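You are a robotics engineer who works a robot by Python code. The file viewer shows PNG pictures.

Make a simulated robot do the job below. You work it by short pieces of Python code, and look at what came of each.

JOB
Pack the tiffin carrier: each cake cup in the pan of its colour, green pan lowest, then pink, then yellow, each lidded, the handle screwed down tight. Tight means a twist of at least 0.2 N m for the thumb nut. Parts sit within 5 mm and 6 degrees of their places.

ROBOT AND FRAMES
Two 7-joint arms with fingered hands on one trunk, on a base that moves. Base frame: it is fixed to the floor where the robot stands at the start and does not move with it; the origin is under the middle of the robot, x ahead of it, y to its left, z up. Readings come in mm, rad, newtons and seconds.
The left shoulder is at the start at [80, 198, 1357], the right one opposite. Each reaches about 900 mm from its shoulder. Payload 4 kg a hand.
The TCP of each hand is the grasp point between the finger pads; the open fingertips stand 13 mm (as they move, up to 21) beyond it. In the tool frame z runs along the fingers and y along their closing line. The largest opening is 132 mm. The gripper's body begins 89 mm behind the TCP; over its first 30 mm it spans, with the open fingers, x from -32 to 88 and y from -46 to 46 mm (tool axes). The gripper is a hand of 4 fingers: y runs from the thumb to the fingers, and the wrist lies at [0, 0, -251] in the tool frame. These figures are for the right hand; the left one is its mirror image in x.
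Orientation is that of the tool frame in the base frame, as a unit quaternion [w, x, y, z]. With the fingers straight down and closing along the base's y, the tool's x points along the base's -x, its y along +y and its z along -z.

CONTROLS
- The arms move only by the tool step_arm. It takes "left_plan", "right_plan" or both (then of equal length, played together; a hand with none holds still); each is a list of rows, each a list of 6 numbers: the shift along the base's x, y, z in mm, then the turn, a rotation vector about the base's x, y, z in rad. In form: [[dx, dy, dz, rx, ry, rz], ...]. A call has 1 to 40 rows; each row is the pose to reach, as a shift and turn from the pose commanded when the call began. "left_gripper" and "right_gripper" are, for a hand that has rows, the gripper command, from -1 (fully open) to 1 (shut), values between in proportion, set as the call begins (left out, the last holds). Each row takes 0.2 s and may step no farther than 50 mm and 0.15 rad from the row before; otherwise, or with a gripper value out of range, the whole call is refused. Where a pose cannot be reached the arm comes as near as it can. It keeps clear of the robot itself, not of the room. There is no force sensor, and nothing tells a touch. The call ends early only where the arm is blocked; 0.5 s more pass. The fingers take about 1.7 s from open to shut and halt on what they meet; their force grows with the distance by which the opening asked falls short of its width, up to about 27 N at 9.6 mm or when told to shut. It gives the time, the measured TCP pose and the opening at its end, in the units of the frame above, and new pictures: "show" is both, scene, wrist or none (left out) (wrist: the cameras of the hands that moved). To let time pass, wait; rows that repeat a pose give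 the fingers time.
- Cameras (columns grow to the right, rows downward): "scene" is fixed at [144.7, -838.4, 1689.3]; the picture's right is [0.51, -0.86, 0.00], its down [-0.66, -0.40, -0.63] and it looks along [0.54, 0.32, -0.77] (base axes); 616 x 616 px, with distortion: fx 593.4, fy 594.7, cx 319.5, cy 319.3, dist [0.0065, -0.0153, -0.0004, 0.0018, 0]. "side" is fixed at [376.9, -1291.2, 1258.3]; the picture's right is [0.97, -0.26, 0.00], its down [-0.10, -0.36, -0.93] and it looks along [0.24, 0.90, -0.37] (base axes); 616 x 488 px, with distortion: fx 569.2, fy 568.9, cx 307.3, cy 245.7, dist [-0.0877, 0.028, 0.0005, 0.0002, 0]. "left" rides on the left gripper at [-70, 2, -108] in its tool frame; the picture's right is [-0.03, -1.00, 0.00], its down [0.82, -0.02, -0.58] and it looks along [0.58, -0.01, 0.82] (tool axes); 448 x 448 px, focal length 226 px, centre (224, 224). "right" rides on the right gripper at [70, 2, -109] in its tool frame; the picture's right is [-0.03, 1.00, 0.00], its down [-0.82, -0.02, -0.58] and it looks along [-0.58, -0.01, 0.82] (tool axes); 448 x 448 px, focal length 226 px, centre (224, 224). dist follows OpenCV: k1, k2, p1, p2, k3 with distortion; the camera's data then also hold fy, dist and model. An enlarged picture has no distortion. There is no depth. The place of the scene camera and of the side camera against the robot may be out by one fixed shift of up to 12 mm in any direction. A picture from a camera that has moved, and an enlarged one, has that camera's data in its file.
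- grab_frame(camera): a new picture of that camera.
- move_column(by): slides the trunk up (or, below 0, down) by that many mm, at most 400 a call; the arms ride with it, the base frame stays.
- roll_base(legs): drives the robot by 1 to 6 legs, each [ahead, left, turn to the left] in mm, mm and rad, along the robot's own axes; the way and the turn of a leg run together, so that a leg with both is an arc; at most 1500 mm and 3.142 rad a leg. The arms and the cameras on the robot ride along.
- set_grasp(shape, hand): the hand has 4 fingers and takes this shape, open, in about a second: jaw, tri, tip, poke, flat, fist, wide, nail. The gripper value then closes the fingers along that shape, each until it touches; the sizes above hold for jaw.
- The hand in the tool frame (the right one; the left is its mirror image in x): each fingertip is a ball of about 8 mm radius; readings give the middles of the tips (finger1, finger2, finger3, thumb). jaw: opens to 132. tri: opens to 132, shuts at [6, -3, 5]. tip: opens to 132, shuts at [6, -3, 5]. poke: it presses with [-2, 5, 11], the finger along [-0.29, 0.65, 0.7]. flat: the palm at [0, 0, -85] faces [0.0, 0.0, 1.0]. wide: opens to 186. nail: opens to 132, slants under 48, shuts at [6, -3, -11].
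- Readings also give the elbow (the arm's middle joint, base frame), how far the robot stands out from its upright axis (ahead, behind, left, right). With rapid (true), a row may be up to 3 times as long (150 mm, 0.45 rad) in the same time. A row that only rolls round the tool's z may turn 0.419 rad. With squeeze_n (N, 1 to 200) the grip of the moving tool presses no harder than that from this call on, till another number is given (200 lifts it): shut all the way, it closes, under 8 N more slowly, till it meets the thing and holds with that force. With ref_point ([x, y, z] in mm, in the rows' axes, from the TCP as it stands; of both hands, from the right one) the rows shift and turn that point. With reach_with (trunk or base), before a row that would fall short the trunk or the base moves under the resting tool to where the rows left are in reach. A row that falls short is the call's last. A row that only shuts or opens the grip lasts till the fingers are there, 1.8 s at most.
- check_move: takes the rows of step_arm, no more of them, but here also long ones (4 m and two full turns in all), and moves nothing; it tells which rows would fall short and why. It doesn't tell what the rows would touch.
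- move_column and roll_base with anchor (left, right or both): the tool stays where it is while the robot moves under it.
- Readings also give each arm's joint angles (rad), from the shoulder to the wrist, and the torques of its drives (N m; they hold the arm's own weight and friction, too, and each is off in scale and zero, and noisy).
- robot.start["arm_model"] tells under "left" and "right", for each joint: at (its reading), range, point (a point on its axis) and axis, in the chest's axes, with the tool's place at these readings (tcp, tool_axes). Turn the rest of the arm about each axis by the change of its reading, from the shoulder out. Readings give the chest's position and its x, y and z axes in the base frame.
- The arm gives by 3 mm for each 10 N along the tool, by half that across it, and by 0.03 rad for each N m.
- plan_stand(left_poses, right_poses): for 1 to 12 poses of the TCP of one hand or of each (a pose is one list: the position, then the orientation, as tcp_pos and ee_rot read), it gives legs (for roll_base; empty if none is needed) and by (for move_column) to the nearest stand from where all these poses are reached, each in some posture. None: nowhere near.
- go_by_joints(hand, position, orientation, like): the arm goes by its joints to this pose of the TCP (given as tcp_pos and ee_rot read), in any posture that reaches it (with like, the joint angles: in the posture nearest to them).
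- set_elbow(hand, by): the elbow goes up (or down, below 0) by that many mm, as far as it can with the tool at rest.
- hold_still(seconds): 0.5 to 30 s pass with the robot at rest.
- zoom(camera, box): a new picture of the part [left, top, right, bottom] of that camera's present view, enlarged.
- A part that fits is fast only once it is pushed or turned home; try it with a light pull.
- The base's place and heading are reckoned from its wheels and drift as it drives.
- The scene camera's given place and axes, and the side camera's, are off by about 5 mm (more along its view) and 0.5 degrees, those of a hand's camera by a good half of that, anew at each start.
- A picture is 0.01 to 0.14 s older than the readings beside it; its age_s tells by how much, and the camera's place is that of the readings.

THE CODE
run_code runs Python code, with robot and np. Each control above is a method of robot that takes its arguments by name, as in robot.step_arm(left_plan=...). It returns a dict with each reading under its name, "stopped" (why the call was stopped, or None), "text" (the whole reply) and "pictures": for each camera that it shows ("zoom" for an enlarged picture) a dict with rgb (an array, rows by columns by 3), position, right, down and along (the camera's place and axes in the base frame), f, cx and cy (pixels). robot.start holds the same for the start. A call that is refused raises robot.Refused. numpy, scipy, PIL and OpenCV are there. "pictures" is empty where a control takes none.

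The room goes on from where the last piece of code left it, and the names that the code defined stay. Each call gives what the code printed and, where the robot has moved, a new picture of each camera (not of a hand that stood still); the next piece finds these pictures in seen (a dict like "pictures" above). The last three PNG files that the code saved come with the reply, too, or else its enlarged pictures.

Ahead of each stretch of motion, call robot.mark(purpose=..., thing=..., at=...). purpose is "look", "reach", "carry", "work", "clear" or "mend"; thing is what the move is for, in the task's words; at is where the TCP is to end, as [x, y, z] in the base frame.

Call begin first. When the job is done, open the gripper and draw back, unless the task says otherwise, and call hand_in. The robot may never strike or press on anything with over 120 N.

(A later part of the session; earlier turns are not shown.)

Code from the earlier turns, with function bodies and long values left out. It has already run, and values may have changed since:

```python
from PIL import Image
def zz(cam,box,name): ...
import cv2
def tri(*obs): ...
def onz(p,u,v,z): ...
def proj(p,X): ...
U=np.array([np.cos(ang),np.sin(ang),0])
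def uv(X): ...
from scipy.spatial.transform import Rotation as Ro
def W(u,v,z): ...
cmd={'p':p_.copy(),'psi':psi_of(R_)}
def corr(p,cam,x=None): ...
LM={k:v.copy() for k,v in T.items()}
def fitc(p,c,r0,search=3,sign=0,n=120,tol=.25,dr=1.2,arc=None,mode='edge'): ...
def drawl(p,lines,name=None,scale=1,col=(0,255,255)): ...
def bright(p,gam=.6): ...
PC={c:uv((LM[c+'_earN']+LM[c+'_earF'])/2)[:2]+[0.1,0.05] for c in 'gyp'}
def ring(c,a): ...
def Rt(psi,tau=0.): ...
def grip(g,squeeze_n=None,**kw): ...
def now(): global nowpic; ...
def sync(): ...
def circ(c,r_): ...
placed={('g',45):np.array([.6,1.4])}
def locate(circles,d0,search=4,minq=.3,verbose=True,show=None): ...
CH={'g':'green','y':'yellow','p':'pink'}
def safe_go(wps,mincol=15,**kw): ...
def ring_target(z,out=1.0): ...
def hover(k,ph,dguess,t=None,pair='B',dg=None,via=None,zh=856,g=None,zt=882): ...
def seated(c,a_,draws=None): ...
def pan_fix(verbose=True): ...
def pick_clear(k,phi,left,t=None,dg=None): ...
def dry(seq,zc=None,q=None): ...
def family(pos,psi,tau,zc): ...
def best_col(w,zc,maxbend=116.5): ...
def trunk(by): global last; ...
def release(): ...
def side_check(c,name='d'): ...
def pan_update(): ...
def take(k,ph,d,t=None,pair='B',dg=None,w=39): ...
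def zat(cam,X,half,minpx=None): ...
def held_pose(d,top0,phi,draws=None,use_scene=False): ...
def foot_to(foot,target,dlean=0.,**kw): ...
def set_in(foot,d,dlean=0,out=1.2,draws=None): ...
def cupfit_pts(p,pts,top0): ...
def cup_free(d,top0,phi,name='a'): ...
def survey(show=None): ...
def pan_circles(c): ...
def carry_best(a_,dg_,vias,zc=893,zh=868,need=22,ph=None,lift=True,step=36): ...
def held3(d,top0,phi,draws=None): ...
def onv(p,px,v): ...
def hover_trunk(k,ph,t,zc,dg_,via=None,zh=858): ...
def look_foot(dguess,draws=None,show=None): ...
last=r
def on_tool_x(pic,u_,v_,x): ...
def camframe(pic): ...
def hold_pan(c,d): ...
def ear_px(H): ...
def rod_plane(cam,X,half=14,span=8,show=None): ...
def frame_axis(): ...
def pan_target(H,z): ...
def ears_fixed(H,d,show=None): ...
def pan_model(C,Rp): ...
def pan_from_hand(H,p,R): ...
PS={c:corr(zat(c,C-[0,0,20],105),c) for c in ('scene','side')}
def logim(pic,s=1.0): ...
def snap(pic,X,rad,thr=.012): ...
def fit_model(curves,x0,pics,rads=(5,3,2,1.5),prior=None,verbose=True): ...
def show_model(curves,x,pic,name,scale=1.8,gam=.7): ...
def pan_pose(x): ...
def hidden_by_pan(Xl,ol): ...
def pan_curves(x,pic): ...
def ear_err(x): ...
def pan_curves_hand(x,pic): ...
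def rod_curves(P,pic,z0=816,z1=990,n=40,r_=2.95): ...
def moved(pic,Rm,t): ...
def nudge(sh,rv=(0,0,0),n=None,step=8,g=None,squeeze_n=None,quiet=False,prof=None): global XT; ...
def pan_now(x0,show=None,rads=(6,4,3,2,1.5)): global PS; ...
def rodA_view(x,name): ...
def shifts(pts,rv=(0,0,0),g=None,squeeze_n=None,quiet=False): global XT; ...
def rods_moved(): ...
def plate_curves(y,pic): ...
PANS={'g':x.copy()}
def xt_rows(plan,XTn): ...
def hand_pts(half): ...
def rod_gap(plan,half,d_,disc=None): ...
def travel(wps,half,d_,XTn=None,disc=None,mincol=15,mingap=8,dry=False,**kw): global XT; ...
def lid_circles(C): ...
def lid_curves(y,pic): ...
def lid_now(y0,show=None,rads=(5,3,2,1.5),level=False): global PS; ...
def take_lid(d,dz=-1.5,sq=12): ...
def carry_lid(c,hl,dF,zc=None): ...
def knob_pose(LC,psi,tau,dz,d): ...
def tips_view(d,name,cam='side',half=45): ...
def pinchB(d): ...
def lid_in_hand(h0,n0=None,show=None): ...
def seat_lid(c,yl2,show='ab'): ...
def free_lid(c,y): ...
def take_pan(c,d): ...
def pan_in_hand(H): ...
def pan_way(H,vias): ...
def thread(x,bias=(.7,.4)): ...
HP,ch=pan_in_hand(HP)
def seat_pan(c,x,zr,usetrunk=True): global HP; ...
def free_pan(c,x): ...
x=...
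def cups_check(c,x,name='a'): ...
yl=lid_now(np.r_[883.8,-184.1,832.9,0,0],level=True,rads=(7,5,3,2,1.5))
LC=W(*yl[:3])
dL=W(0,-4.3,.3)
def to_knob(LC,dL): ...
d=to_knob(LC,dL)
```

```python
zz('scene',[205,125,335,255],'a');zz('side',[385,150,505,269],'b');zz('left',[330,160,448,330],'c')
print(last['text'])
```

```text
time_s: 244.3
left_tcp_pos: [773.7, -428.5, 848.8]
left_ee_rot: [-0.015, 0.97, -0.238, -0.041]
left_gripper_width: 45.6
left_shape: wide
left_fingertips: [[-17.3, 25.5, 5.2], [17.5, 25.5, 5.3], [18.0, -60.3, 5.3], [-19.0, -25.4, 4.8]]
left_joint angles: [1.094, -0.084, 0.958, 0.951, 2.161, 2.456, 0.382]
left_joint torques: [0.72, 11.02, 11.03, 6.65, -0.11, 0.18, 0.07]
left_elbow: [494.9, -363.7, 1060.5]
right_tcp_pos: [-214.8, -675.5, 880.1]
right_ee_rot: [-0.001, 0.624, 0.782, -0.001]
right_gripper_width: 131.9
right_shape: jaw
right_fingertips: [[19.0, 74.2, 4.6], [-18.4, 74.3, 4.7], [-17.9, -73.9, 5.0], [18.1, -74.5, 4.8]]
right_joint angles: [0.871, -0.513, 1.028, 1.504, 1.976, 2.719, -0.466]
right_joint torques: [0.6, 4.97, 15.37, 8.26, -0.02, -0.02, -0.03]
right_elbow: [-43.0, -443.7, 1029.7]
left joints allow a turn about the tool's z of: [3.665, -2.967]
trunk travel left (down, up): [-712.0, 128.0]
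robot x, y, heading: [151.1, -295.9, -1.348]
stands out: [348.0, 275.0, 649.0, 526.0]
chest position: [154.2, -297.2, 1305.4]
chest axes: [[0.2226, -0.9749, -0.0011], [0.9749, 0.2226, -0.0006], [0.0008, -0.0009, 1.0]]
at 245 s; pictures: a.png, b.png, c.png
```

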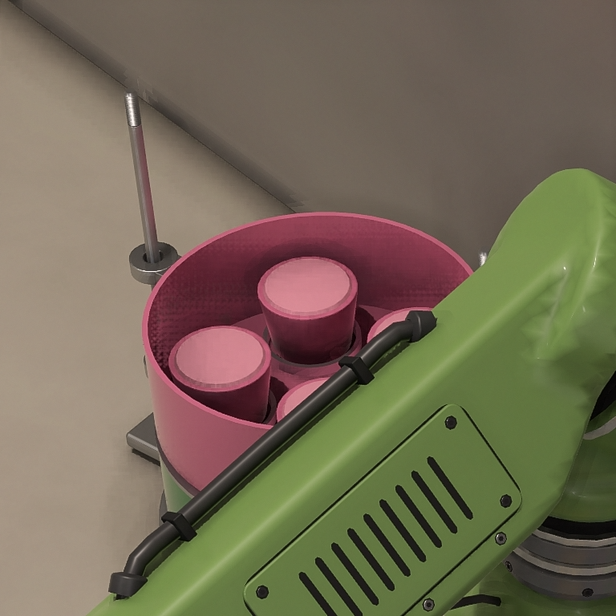

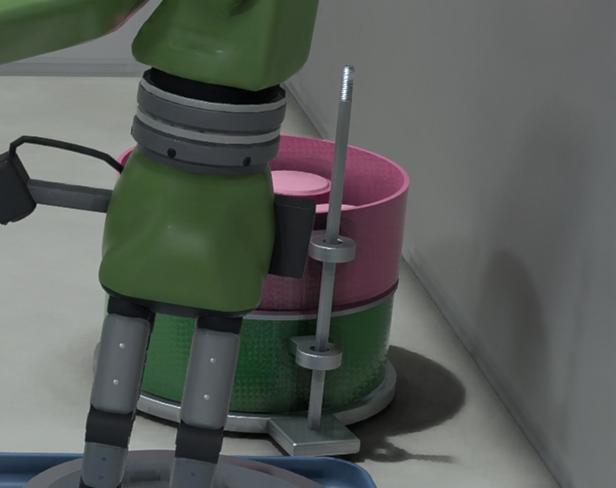

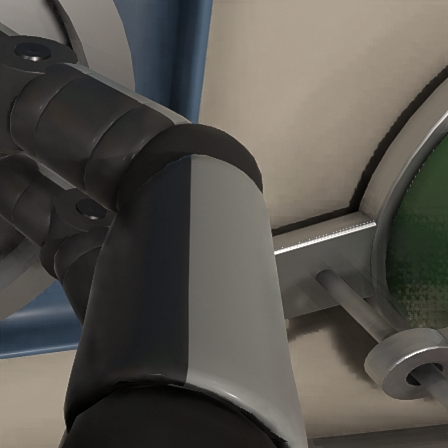

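```python
ps=corr(zz('scene',[205,125,335,255],'t'),'scene');pd=corr(zz('side',[385,150,505,269],'t'),'side')
A_=onz(ps,129.5,94,994.3);B_=onz(ps,484,255,994.3);B2=onz(pd,348.5,67,994.3)
print(uv(A_),uv(B_),tri((ps,484,255),(pd,348.5,67)),np.linalg.norm(A_-B_))
FR0={k:LM[k].copy() for k in ('rodA_top','rodB_top')}
c_=(A_+B_)/2;a_=np.degrees(np.arctan2(*uv(A_-B_)[[1,0]]));print(uv(c_),a_)
x=pan_now(np.r_[uv(c_)[:2],917,a_,0,0],'ab',rads=(9,6,4,3,2,1.5))
```

```text
[918.4 146.5 994.3] [961.7 -32.5 994.3] (array([ 908.8, -319.9,  994.2]), [0.8, 0.8]) 184.15516988037982
[940.1  57.  994.3] 103.60232805883048
  fit n 563 inl 0.66
  pan [941.65, 57.73, 916.91, 102.71, 0.1, 0.1] ears less rods [[-41.8, -5.3, -94.2], [-4.6, -1.9, -94.6]]
at 245 s; pictures: t.png, a.png, b.png
```

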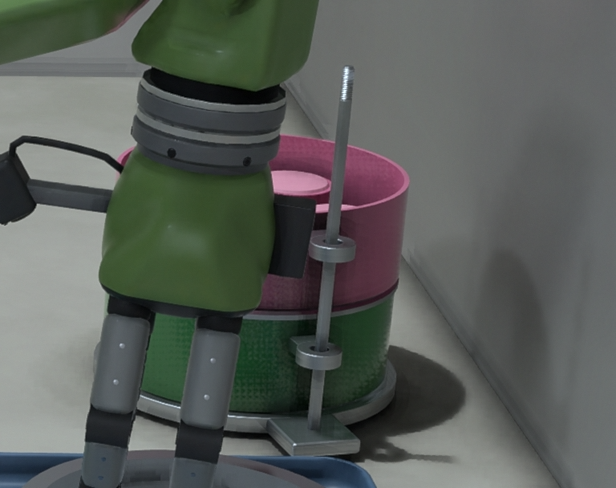

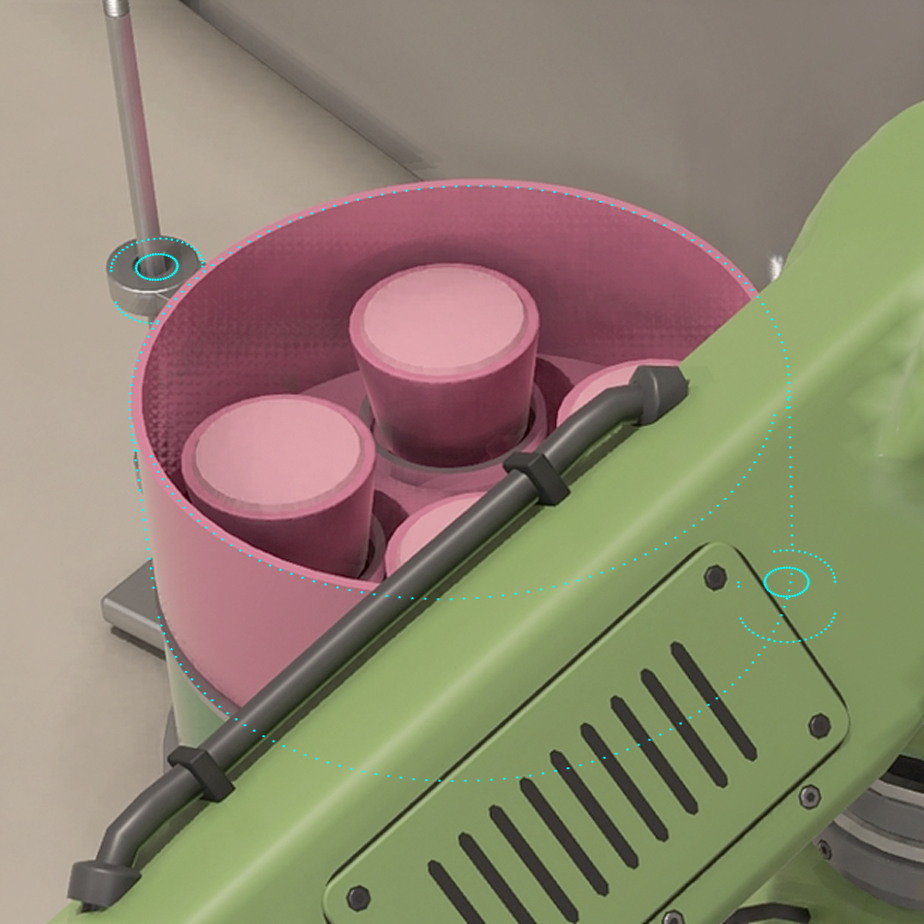

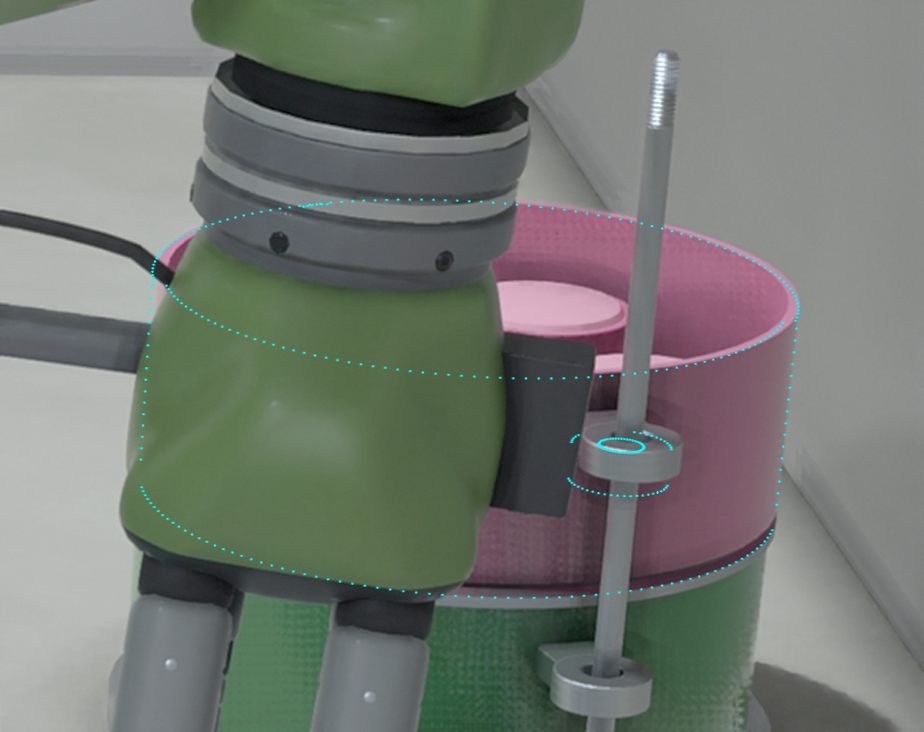

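```python
LM['rodA_top']=W(919.0,147.0,994.3);LM['rodB_top']=W(962.8,-32.3,994.3)
robot.mark(purpose='mend',thing='lid',at=cmd['p'].round().tolist())
r=grip(1-38/93);sync();print(r['left_fingertips'])
d,good=locate(lid_circles(LC),d);e=uv(pinchB(d)-LC);print(e)
```

```text
t 245.3 n 1 uvz [ 866.7 -176.1  849. ] err [ 1.1 -0.2 -0.4] rot [ 0.5 -0.1 -0.1] w 36.9 chest 1305.4 None []
[[-17.3, 27.6, 4.7], [17.8, 25.8, 4.7], [17.6, -26.6, 4.9], [-19.5, -27.0, 6.5]]
  d [ 0.  -4.5  0.1] flange:0.69/0.1 dish:0.68/0.1 knob:0.95/0.5
[-0.7  0.2 10.2]
at 245 s; pictures: scene, left, side, 2723_zoom.png, 2725_zoom.png, 2727_zoom.png
```

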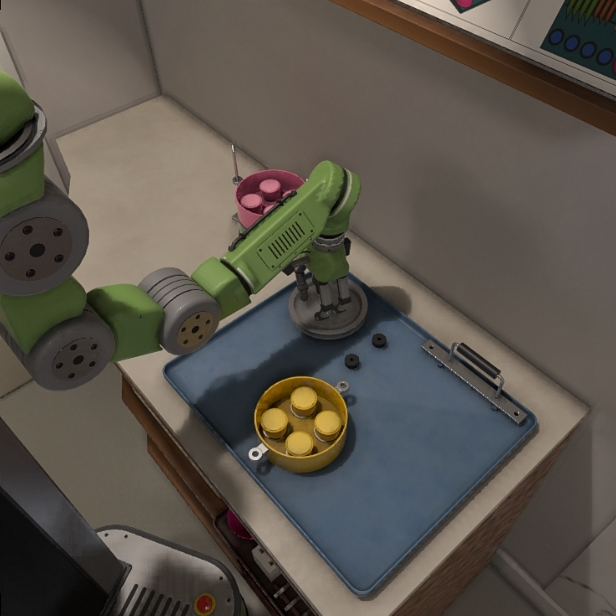

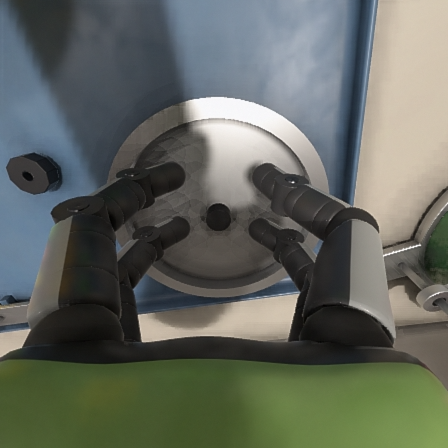

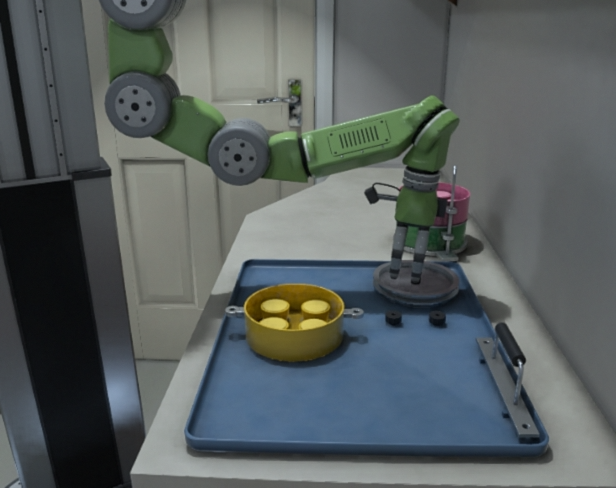

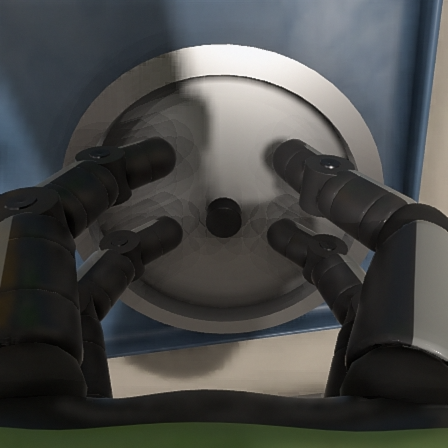

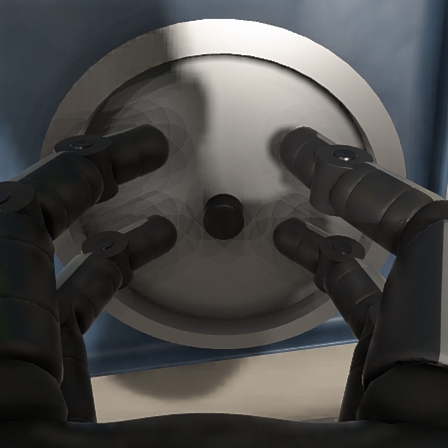

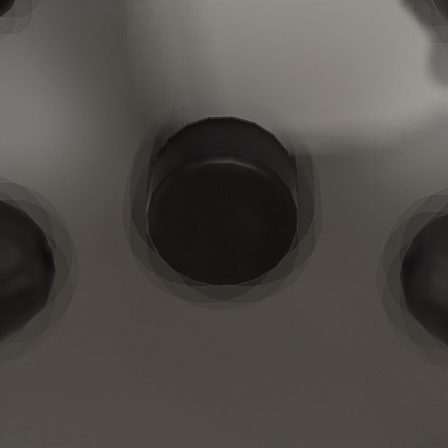

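```python
OB={'stack':[None,79,917.],'yellow':[W(*PC['y'],0),75,857.5],'yN':[LM['y_earN'],11,849],'yF':[LM['y_earF'],11,849],'lids':[W(883.4,-184,0),75,833.],'nut1':[LM['nut1'],14,822],'nut2':[LM['nut2'],14,822]}
for i,f in enumerate(np.linspace(.2,.8,8)): OB['grip%d'%i]=[LM['h1']+(LM['h2']-LM['h1'])*f,12,883]
def rod_gap(plan,half,d_,disc=None):
    """least gap of hand and load to the rods and to the other things, and to the wall"""
    rows,_=plan;R0=Rt(cmd['psi'],cmd['tau']);halves=half if isinstance(half,(list,tuple)) else [half]
    Hs=np.concatenate([hand_pts(h) for h in halves]);best={};wall=1e9;prev=np.zeros(6)
    if disc is not None: Hs=np.r_[Hs,disc]
    obs={k:v for k,v in OB.items() if k not in SKIP};obs.update({k:[LM[k],3,994.5] for k in ('rodA_top','rodB_top')})
    if 'stack' in obs: obs['stack']=[(LM['rodA_top']+LM['rodB_top'])/2]+OB['stack'][1:]
    for i,w in enumerate(rows):
        for f in (.25,.5,.75,1):
            w_=prev+(np.array(w)-prev)*f;X=cmd['p']+d_+w_[:3]+Hs[:,:3]@(Ro.from_rotvec(w_[3:]).as_matrix()@R0).T
            wall=min(wall,(1069-X@U-Hs[:,3]).min())
            for k,(c_,r_,zt) in obs.items():
                a=np.hypot(*(X[:,:2]-c_[:2]).T)-r_;b=X[:,2]-zt
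                g_=(np.where((a<0)&(b<0),np.maximum(a,b),np.hypot(np.maximum(a,0),np.maximum(b,0)))-Hs[:,3]).min()
                if g_<best.get(k,(1e9,))[0]: best[k]=(round(float(g_),1),k,i)
        prev=np.array(w)
    o=sorted(best.values());return o[0],round(float(wall),1),o[1:3]
SKIP=set()
def disc_pts(c,n,r_,depths):
    n=np.array(n,float);a=np.cross(n,[0,1,0]);a/=np.linalg.norm(a);b=np.cross(n,a)
    return np.array([(*(c+rr*(np.cos(t)*a+np.sin(t)*b)-n*z_),0) for t in np.linspace(0,2*np.pi,60) for rr,z_ in zip(r_,depths)])
def pinch_knob(d,LC):
    e=uv(pinchB(d)-LC);shifts([(-e[0],-e[1],-(e[2]+3.2)*f) for f in (.4,.72,.92,1)])
    d,good=locate(lid_circles(LC),d);e=uv(pinchB(d)-LC);print('  pinch less lid',e,last['left_fingertips'])
    if np.hypot(*e[:2])>1.8 or e[2]>-1.6: raise RuntimeError('off')
    r=grip(1,squeeze_n=22);sync();print(r['left_fingertips'])
    return (d,)+lid_in_hand(np.array([17.8,0,2.5]),show='c')
robot.mark(purpose='reach',thing='lid',at=knob_pose(LC,170,5,-2.6,0)[0].round().tolist())
d,h1,n1=pinch_knob(d,LC)
```

```text
t 246.5 n 4 uvz [ 868.  -177.1  836.8] err [ 1.7 -0.7  0.6] rot [ 0.5 -0.1 -0.1] w 37.1 chest 1305.4 None []
  servo [ 1.1  0.2 -0.8] [0.54, 10.51, 11.02, 6.84, -0.07, 0.18, 0.03]
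  d [-0.3 -5.1  2.4] flange:0.68/0.1 dish:0.67/0.1 knob:0.96/0.5
  pinch less lid [ 0.8 -0.4 -1.8] [[-17.3, 27.6, 4.7], [17.8, 25.8, 4.7], [17.6, -26.6, 4.9], [-19.5, -27.0, 6.5]]
t 248.4 n 1 uvz [ 867.5 -178.6  836.1] err [ 0.  -2.4  0.8] rot [ 0.4 -0.1 -0.1] w 2.3 chest 1305.3 None []
[[-18.1, 6.9, 4.9], [18.1, 14.6, 3.9], [17.9, -13.1, 4.6], [-18.8, -2.6, 4.2]]
  fit n 227 inl 0.93
  lid in hand [16.4, 0.76, 2.1] tilt [-5.01, -0.31]
at 249 s; pictures: scene, left, side, c.png
```

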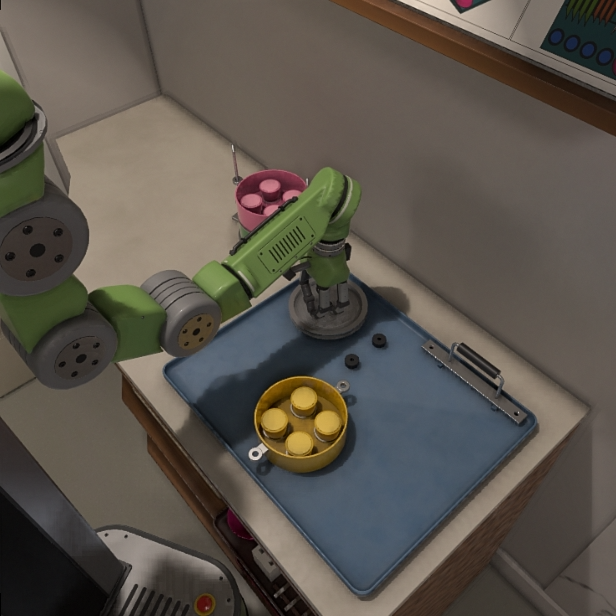

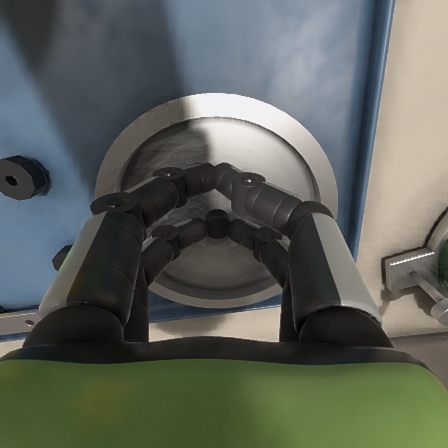

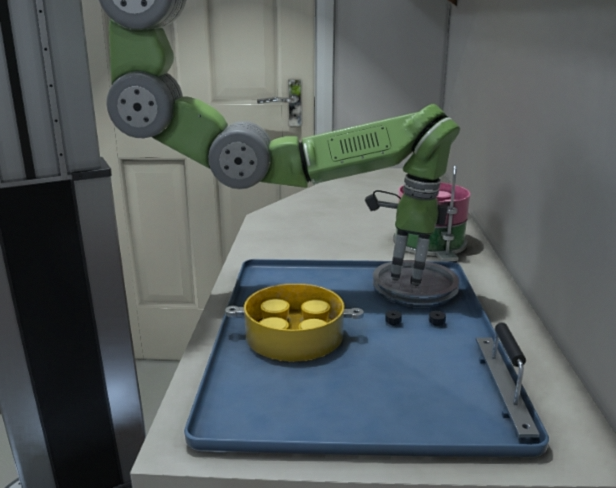

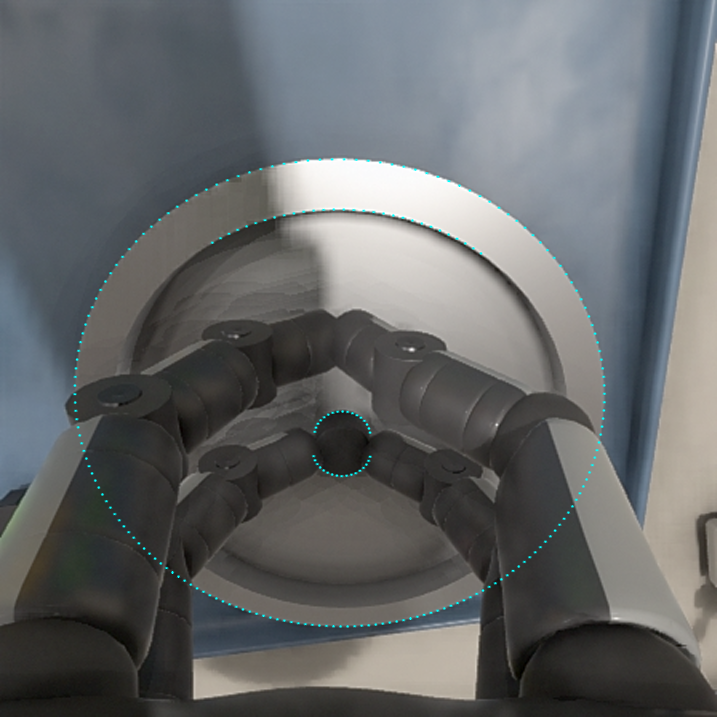

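```python
FC=(LM['rodA_top']+LM['rodB_top'])/2
robot.mark(purpose='carry',thing='lid',at=W(*uv(FC)[:2],921).round().tolist())
r=shifts([(0,0,3),(0,0,7),(0,0,11)]);print(r['left_fingertips'])
h2,n2=lid_in_hand(h1,n1)
dF=W(-2.5,-7.7,-1.5)
def lid_way(h,T,dF,psi=170):
    a=np.radians(frame_axis()+90);out=W(np.cos(a),np.sin(a),0)   # the open side of the frame
    P=T+[0,0,18]-Rt(psi,5)@h-dF;c=uv(cmd['p']);t=uv(P)
    return [(W(c[0]-8,c[1]+5,c[2]+25),psi,5),(W(808,-75,t[2]+8),psi,5),(P+out*125+[0,0,11],psi,5),(P+out*18+[0,0,7],psi,5),(P,psi,5)]
T=W(941.3,57.7,919)
wps=lid_way(h2,T,dF);SKIP={'lids'}
kw=dict(disc=disc_pts(h2,n2,(75,68),(0,13)),blend=[20,50,50,10],step=34,slow_end=(15,9))
travel(wps,14,W(-2,-7,-1),(.3,-.2),dry=True,**kw)
```

```text
t 249.6 n 3 uvz [ 868.9 -177.4  848.1] err [ 2.  -0.2  1.6] rot [ 0.5 -0.1 -0.1] w 2.0 chest 1305.4 None []
  servo [-0.4  1.9 -0.3] [0.32, 11.3, 11.31, 7.05, -0.16, 0.19, 0.06]
[[-18.0, 7.1, 3.9], [18.1, 14.6, 3.9], [17.9, -13.1, 4.6], [-18.6, -1.6, 4.1]]
  fit n 232 inl 0.92
  lid in hand [16.42, 0.84, 2.18] tilt [-4.91, 0.01]
  rows 15 {'col': 78.0, 'err': 0.0, 'speed': 0.9, 'q6': 2.72, 'elbow': 1061.0} rod gap ((7.4, 'stack', 14), 52.3, [(13.6, 'rodA_top', 14), (15.1, 'rodB_top', 14)]) every row is in reach
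at 250 s; pictures: scene, left, side, 2749_zoom.png
```

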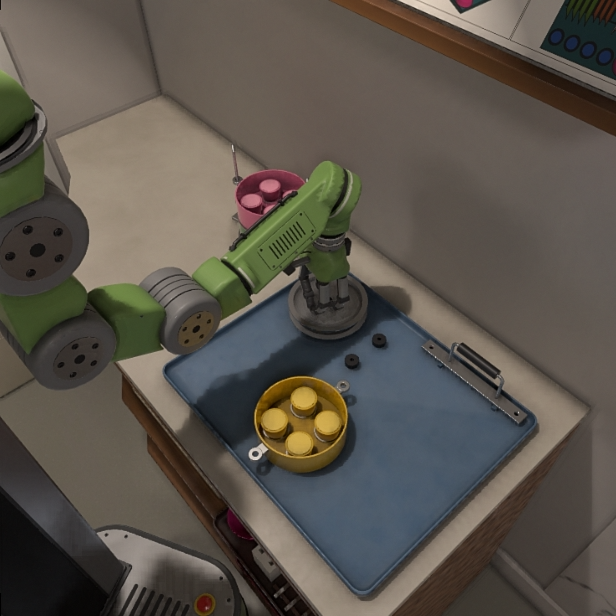

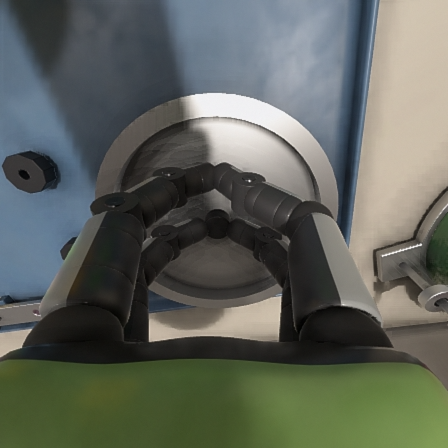

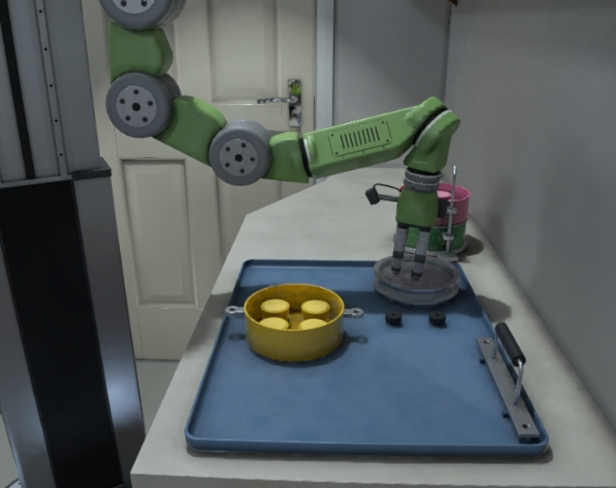

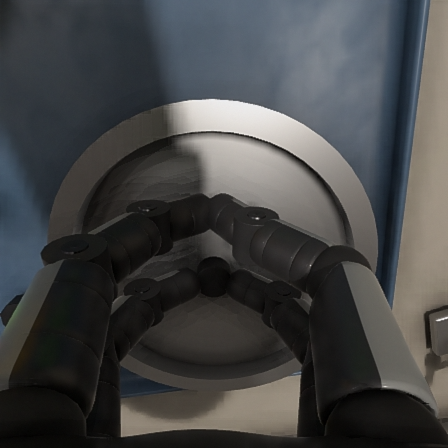

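```python
x=pan_now(np.r_[941.6,57.6,917,103.7,-.3,.2],rads=(4,3,2,1.5));C,Rp=pan_pose(np.r_[x[:4],0,0]);L=[]
for a_ in (45,135,225,315):
    X=C+Rp@[42.5*np.cos(np.radians(a_+180)),42.5*np.sin(np.radians(a_+180)),-16.4];pic=corr(zat('scene',X,30),'scene');o=fitc(pic,X,18.6,search=4,sign=-1,dr=.4,tol=.25)
    print('  cup',a_,None if o is None else ((Rp.T@(o[0]-X))[:2].round(1),round(o[1],2),round(o[2],2)));L.append(circ(X,18.6))
drawl(bright(PS['scene'],.8),L,'a',1.6);show_model(pan_curves,x,PS['side'],'b',1.5);
```

```text
fit n 555 inl 0.65
  pan [941.8, 57.16, 917.3, 102.99, -0.07, 0.19] ears less rods [[2.0, 0.3, -94.0], [-0.3, -0.7, -94.0]]
  cup 45 (array([ 2.1, -3.2]), np.float64(18.9), np.float64(0.38))
  cup 135 (array([ 3.5, -2.4]), np.float64(18.56), np.float64(0.95))
  cup 225 (array([ 3.2, -3. ]), np.float64(18.53), np.float64(0.99))
  cup 315 (array([-3.9,  0.4]), np.float64(18.74), np.float64(0.28))
at 250 s; pictures: a.png, b.png
```

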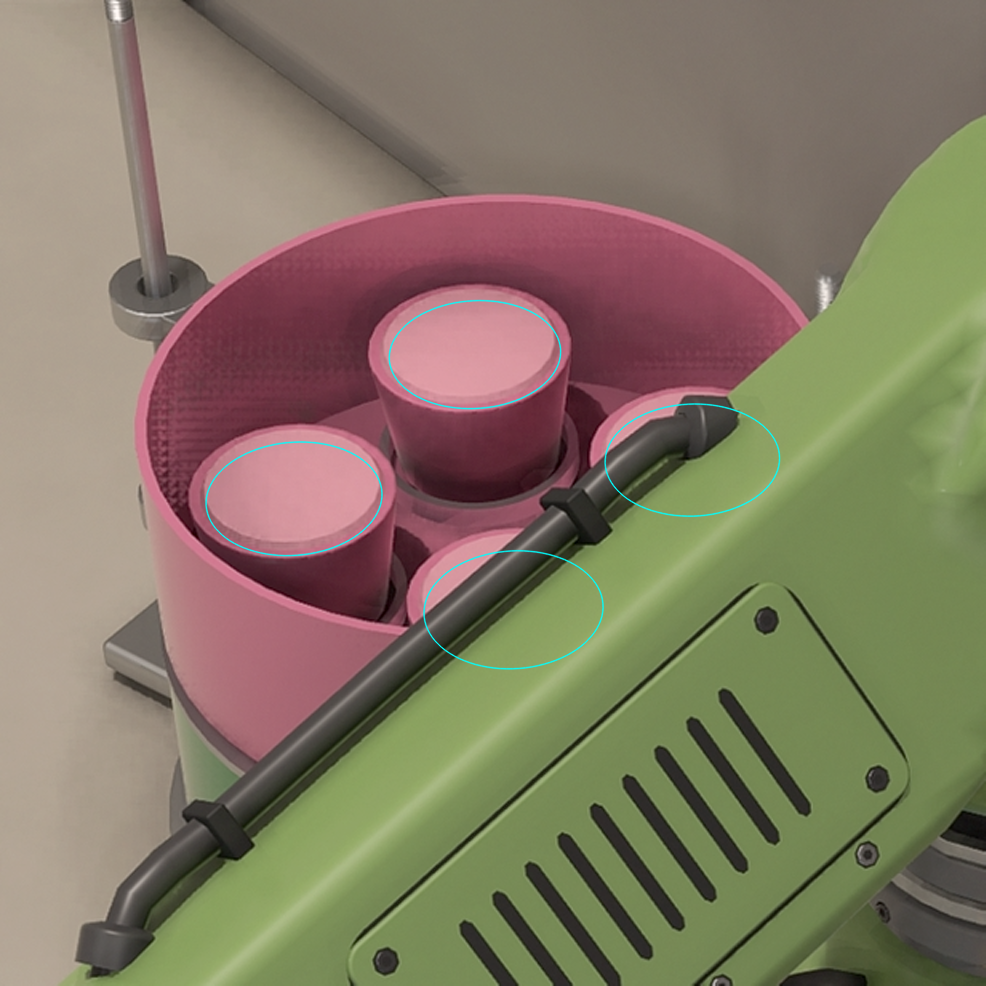

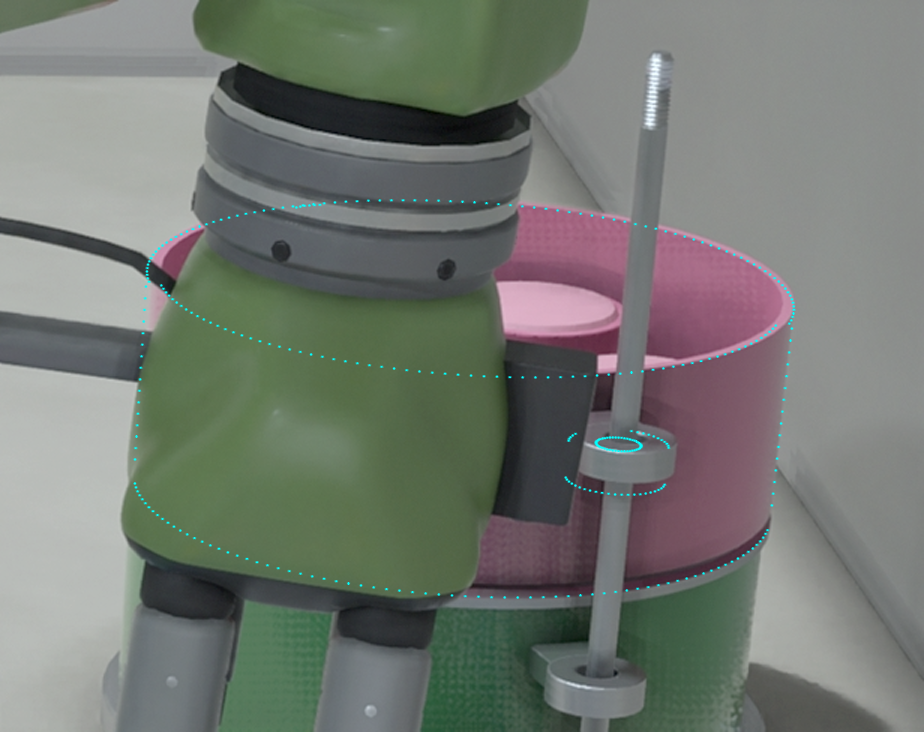

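```python
pd=corr(zz('side',[385,170,488,251.5],'t'),'side')
Image.fromarray(cv2.resize(bright(pd,.6)['rgb'],None,fx=2,fy=2,interpolation=cv2.INTER_CUBIC)).save('a.png')
ps=corr(zz('scene',[215,135,318,238],'t'),'scene')
Image.fromarray(cv2.resize(bright(ps,.7)['rgb'],None,fx=1.8,fy=1.8,interpolation=cv2.INTER_CUBIC)).save('b.png')
zz('left',[355,205,448,330],'c');
```

```text
at 250 s; pictures: t.png, b.png, c.png
```

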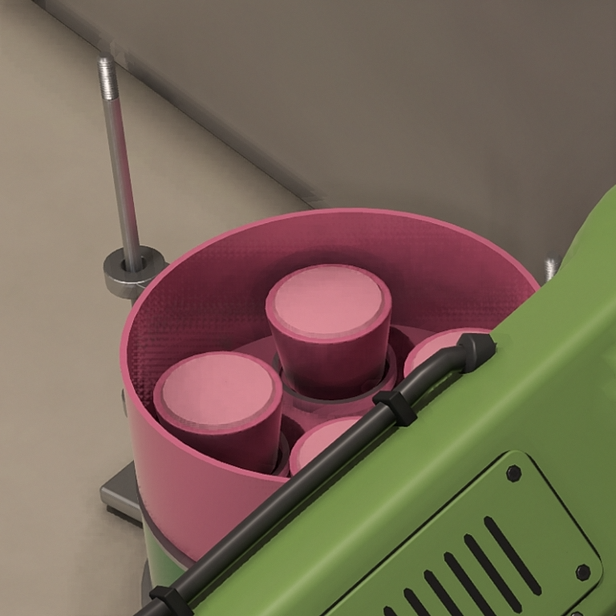

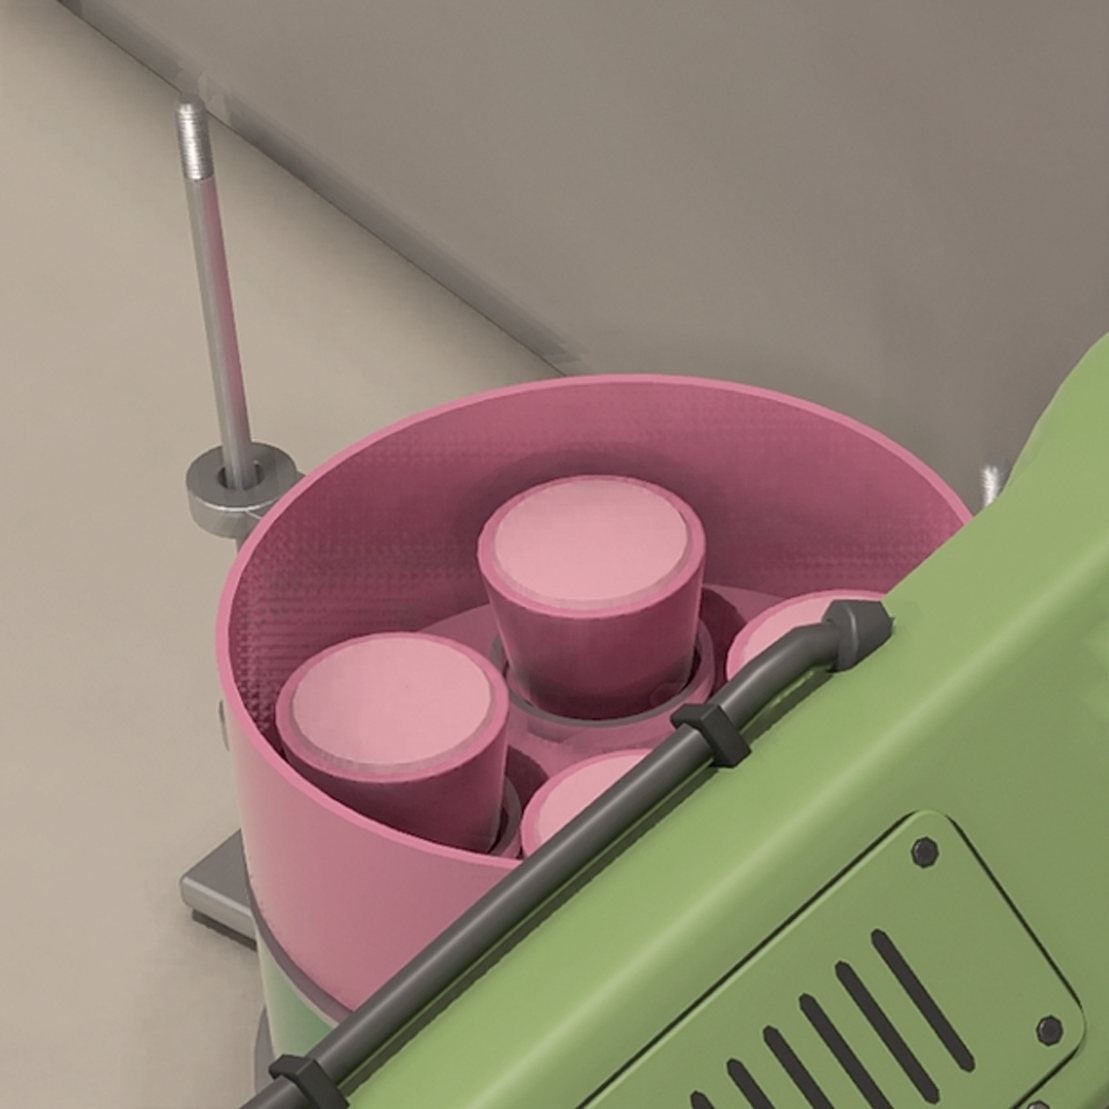

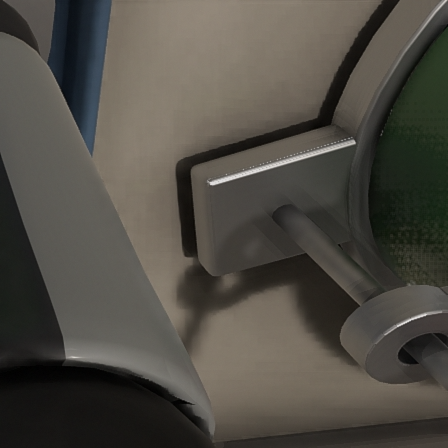

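View a.png

```text
The path a.png is not an absolute path, it should start with `/`. Maybe you meant /a.png?
```

```python
def masked(x,pic):
    out=pan_curves(x,pic);res=[]
    for X,v in out:
        px=proj(pic,X)
        if pic is ps: m=px[:,1]<590-(px[:,0]-165)*(590-285)/(545-165)-25
        else: m=(px[:,0]>345)|(px[:,0]<95)
        res.append((X,v&m))
    return res
for x0 in ([941.5,59.5,917,104,0,0],[941.5,57.5,918.5,104,0,0],[941,60,918,104.5,-.5,0]):
    x=fit_model(masked,x0,[ps,pd],rads=(7,5,3,2,1.5));print(x.round(2).tolist(),ear_err(x).round(1).tolist())
show_model(masked,x,ps,'b',1.8);show_model(masked,x,pd,'a',2,.6);
```

```text
fit n 429 inl 0.71
[942.26, 57.67, 917.82, 103.73, 0.19, 1.25] [[1.0, 0.6, -92.7], [1.0, 0.2, -94.3]]
  fit n 438 inl 0.71
[942.63, 58.56, 918.23, 103.68, -0.3, 0.27] [[1.7, 1.3, -93.4], [1.6, 0.9, -92.7]]
  fit n 438 inl 0.71
[942.64, 58.6, 918.21, 103.68, -0.32, 0.27] [[1.7, 1.4, -93.5], [1.6, 0.9, -92.7]]
at 250 s; pictures: b.png, a.png
```

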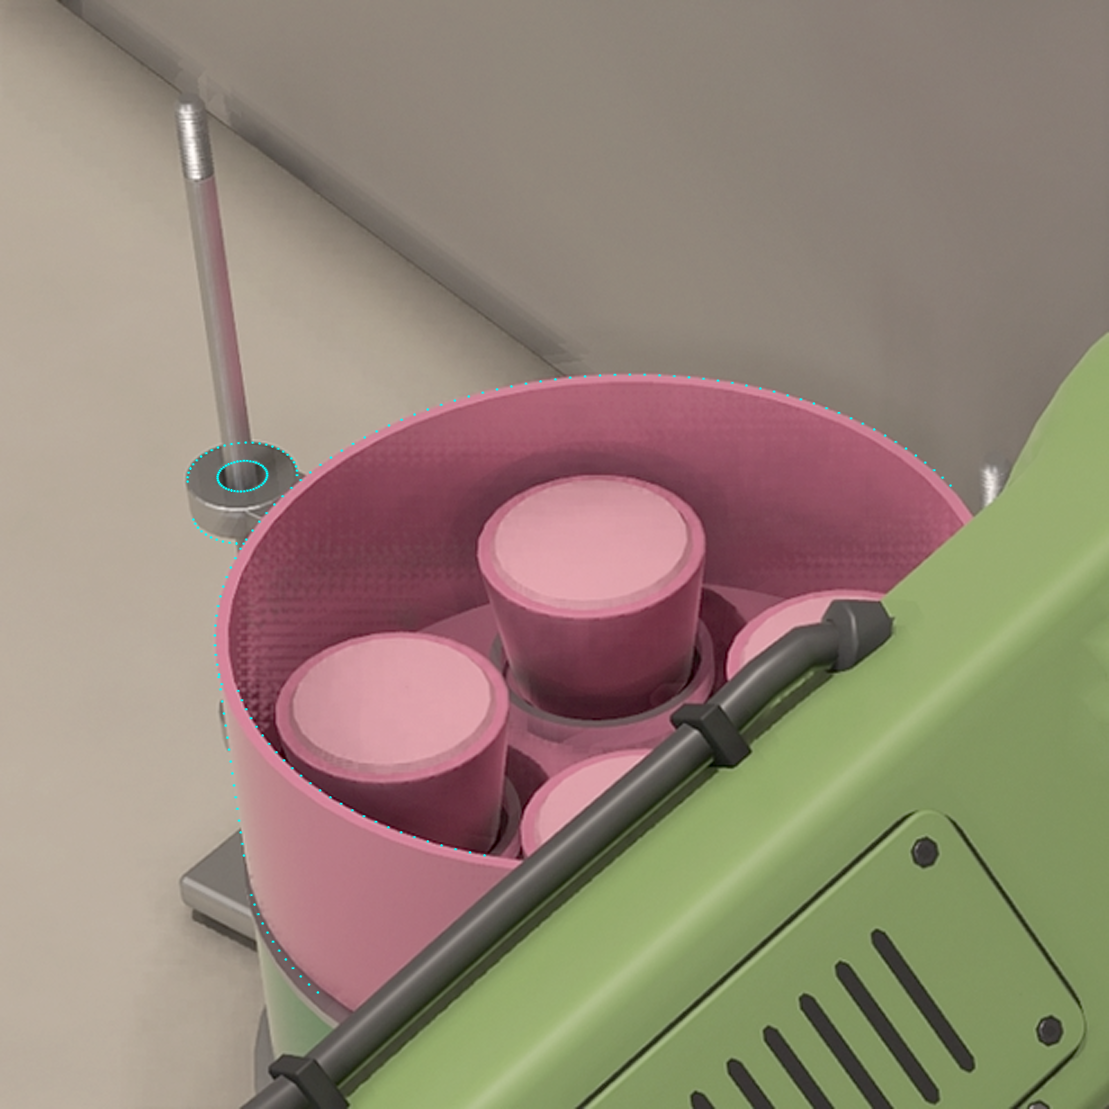

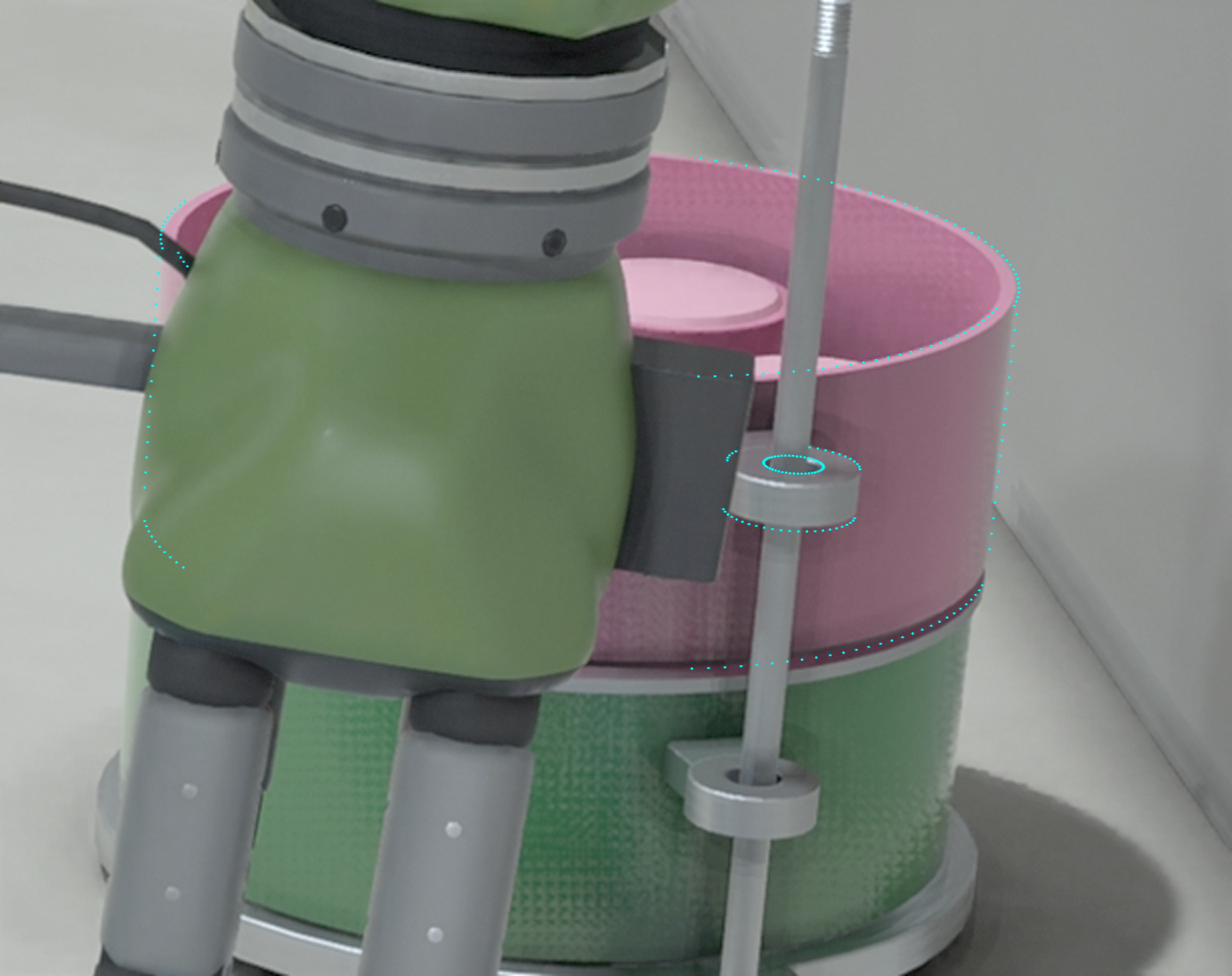

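```python
PANS['p']=x.copy();OB['stack'][2]=918.2
T=W(942.4,58.3,920);wps=lid_way(h2,T,dF)
travel(wps,14,W(-2,-7,-1),(.3,-.2),mingap=6,**kw)
h2,n2=lid_in_hand(h2,n2)
yl2=lid_now(np.r_[uv(T)+[0,0,18],0,0],'ab',rads=(9,7,5,3,2,1.5));print(yl2[:3]-PANS['p'][:3])
```

```text
rows 15 {'col': 78.0, 'err': 0.0, 'speed': 0.91, 'q6': 2.72, 'elbow': 1061.0} rod gap ((7.2, 'stack', 14), 51.2, [(13.2, 'rodA_top', 14), (15.4, 'rodB_top', 14)]) every row is in reach
t 253.4 n 15 uvz [929.8  66.6 946.2] err [ 0.7 -3.1  3.1] rot [ 0.5 -0.2  0. ] w 2.0 chest 1312.1 None []
  servo [-0.5 -3.3  2.2] col 154 [1.52, 0.58, 0.72, 0.5, 2.2, 2.36, 0.01]
  fit n 217 inl 0.91
  lid in hand [16.29, 0.84, 2.41] tilt [-5.26, 0.11]
  fit n 565 inl 0.84
  lid [943.22, 54.96, 940.54, 0.43, -0.5]
[ 0.6 -3.6 22.3]
at 253 s; pictures: scene, left, side, a.png, b.png
```

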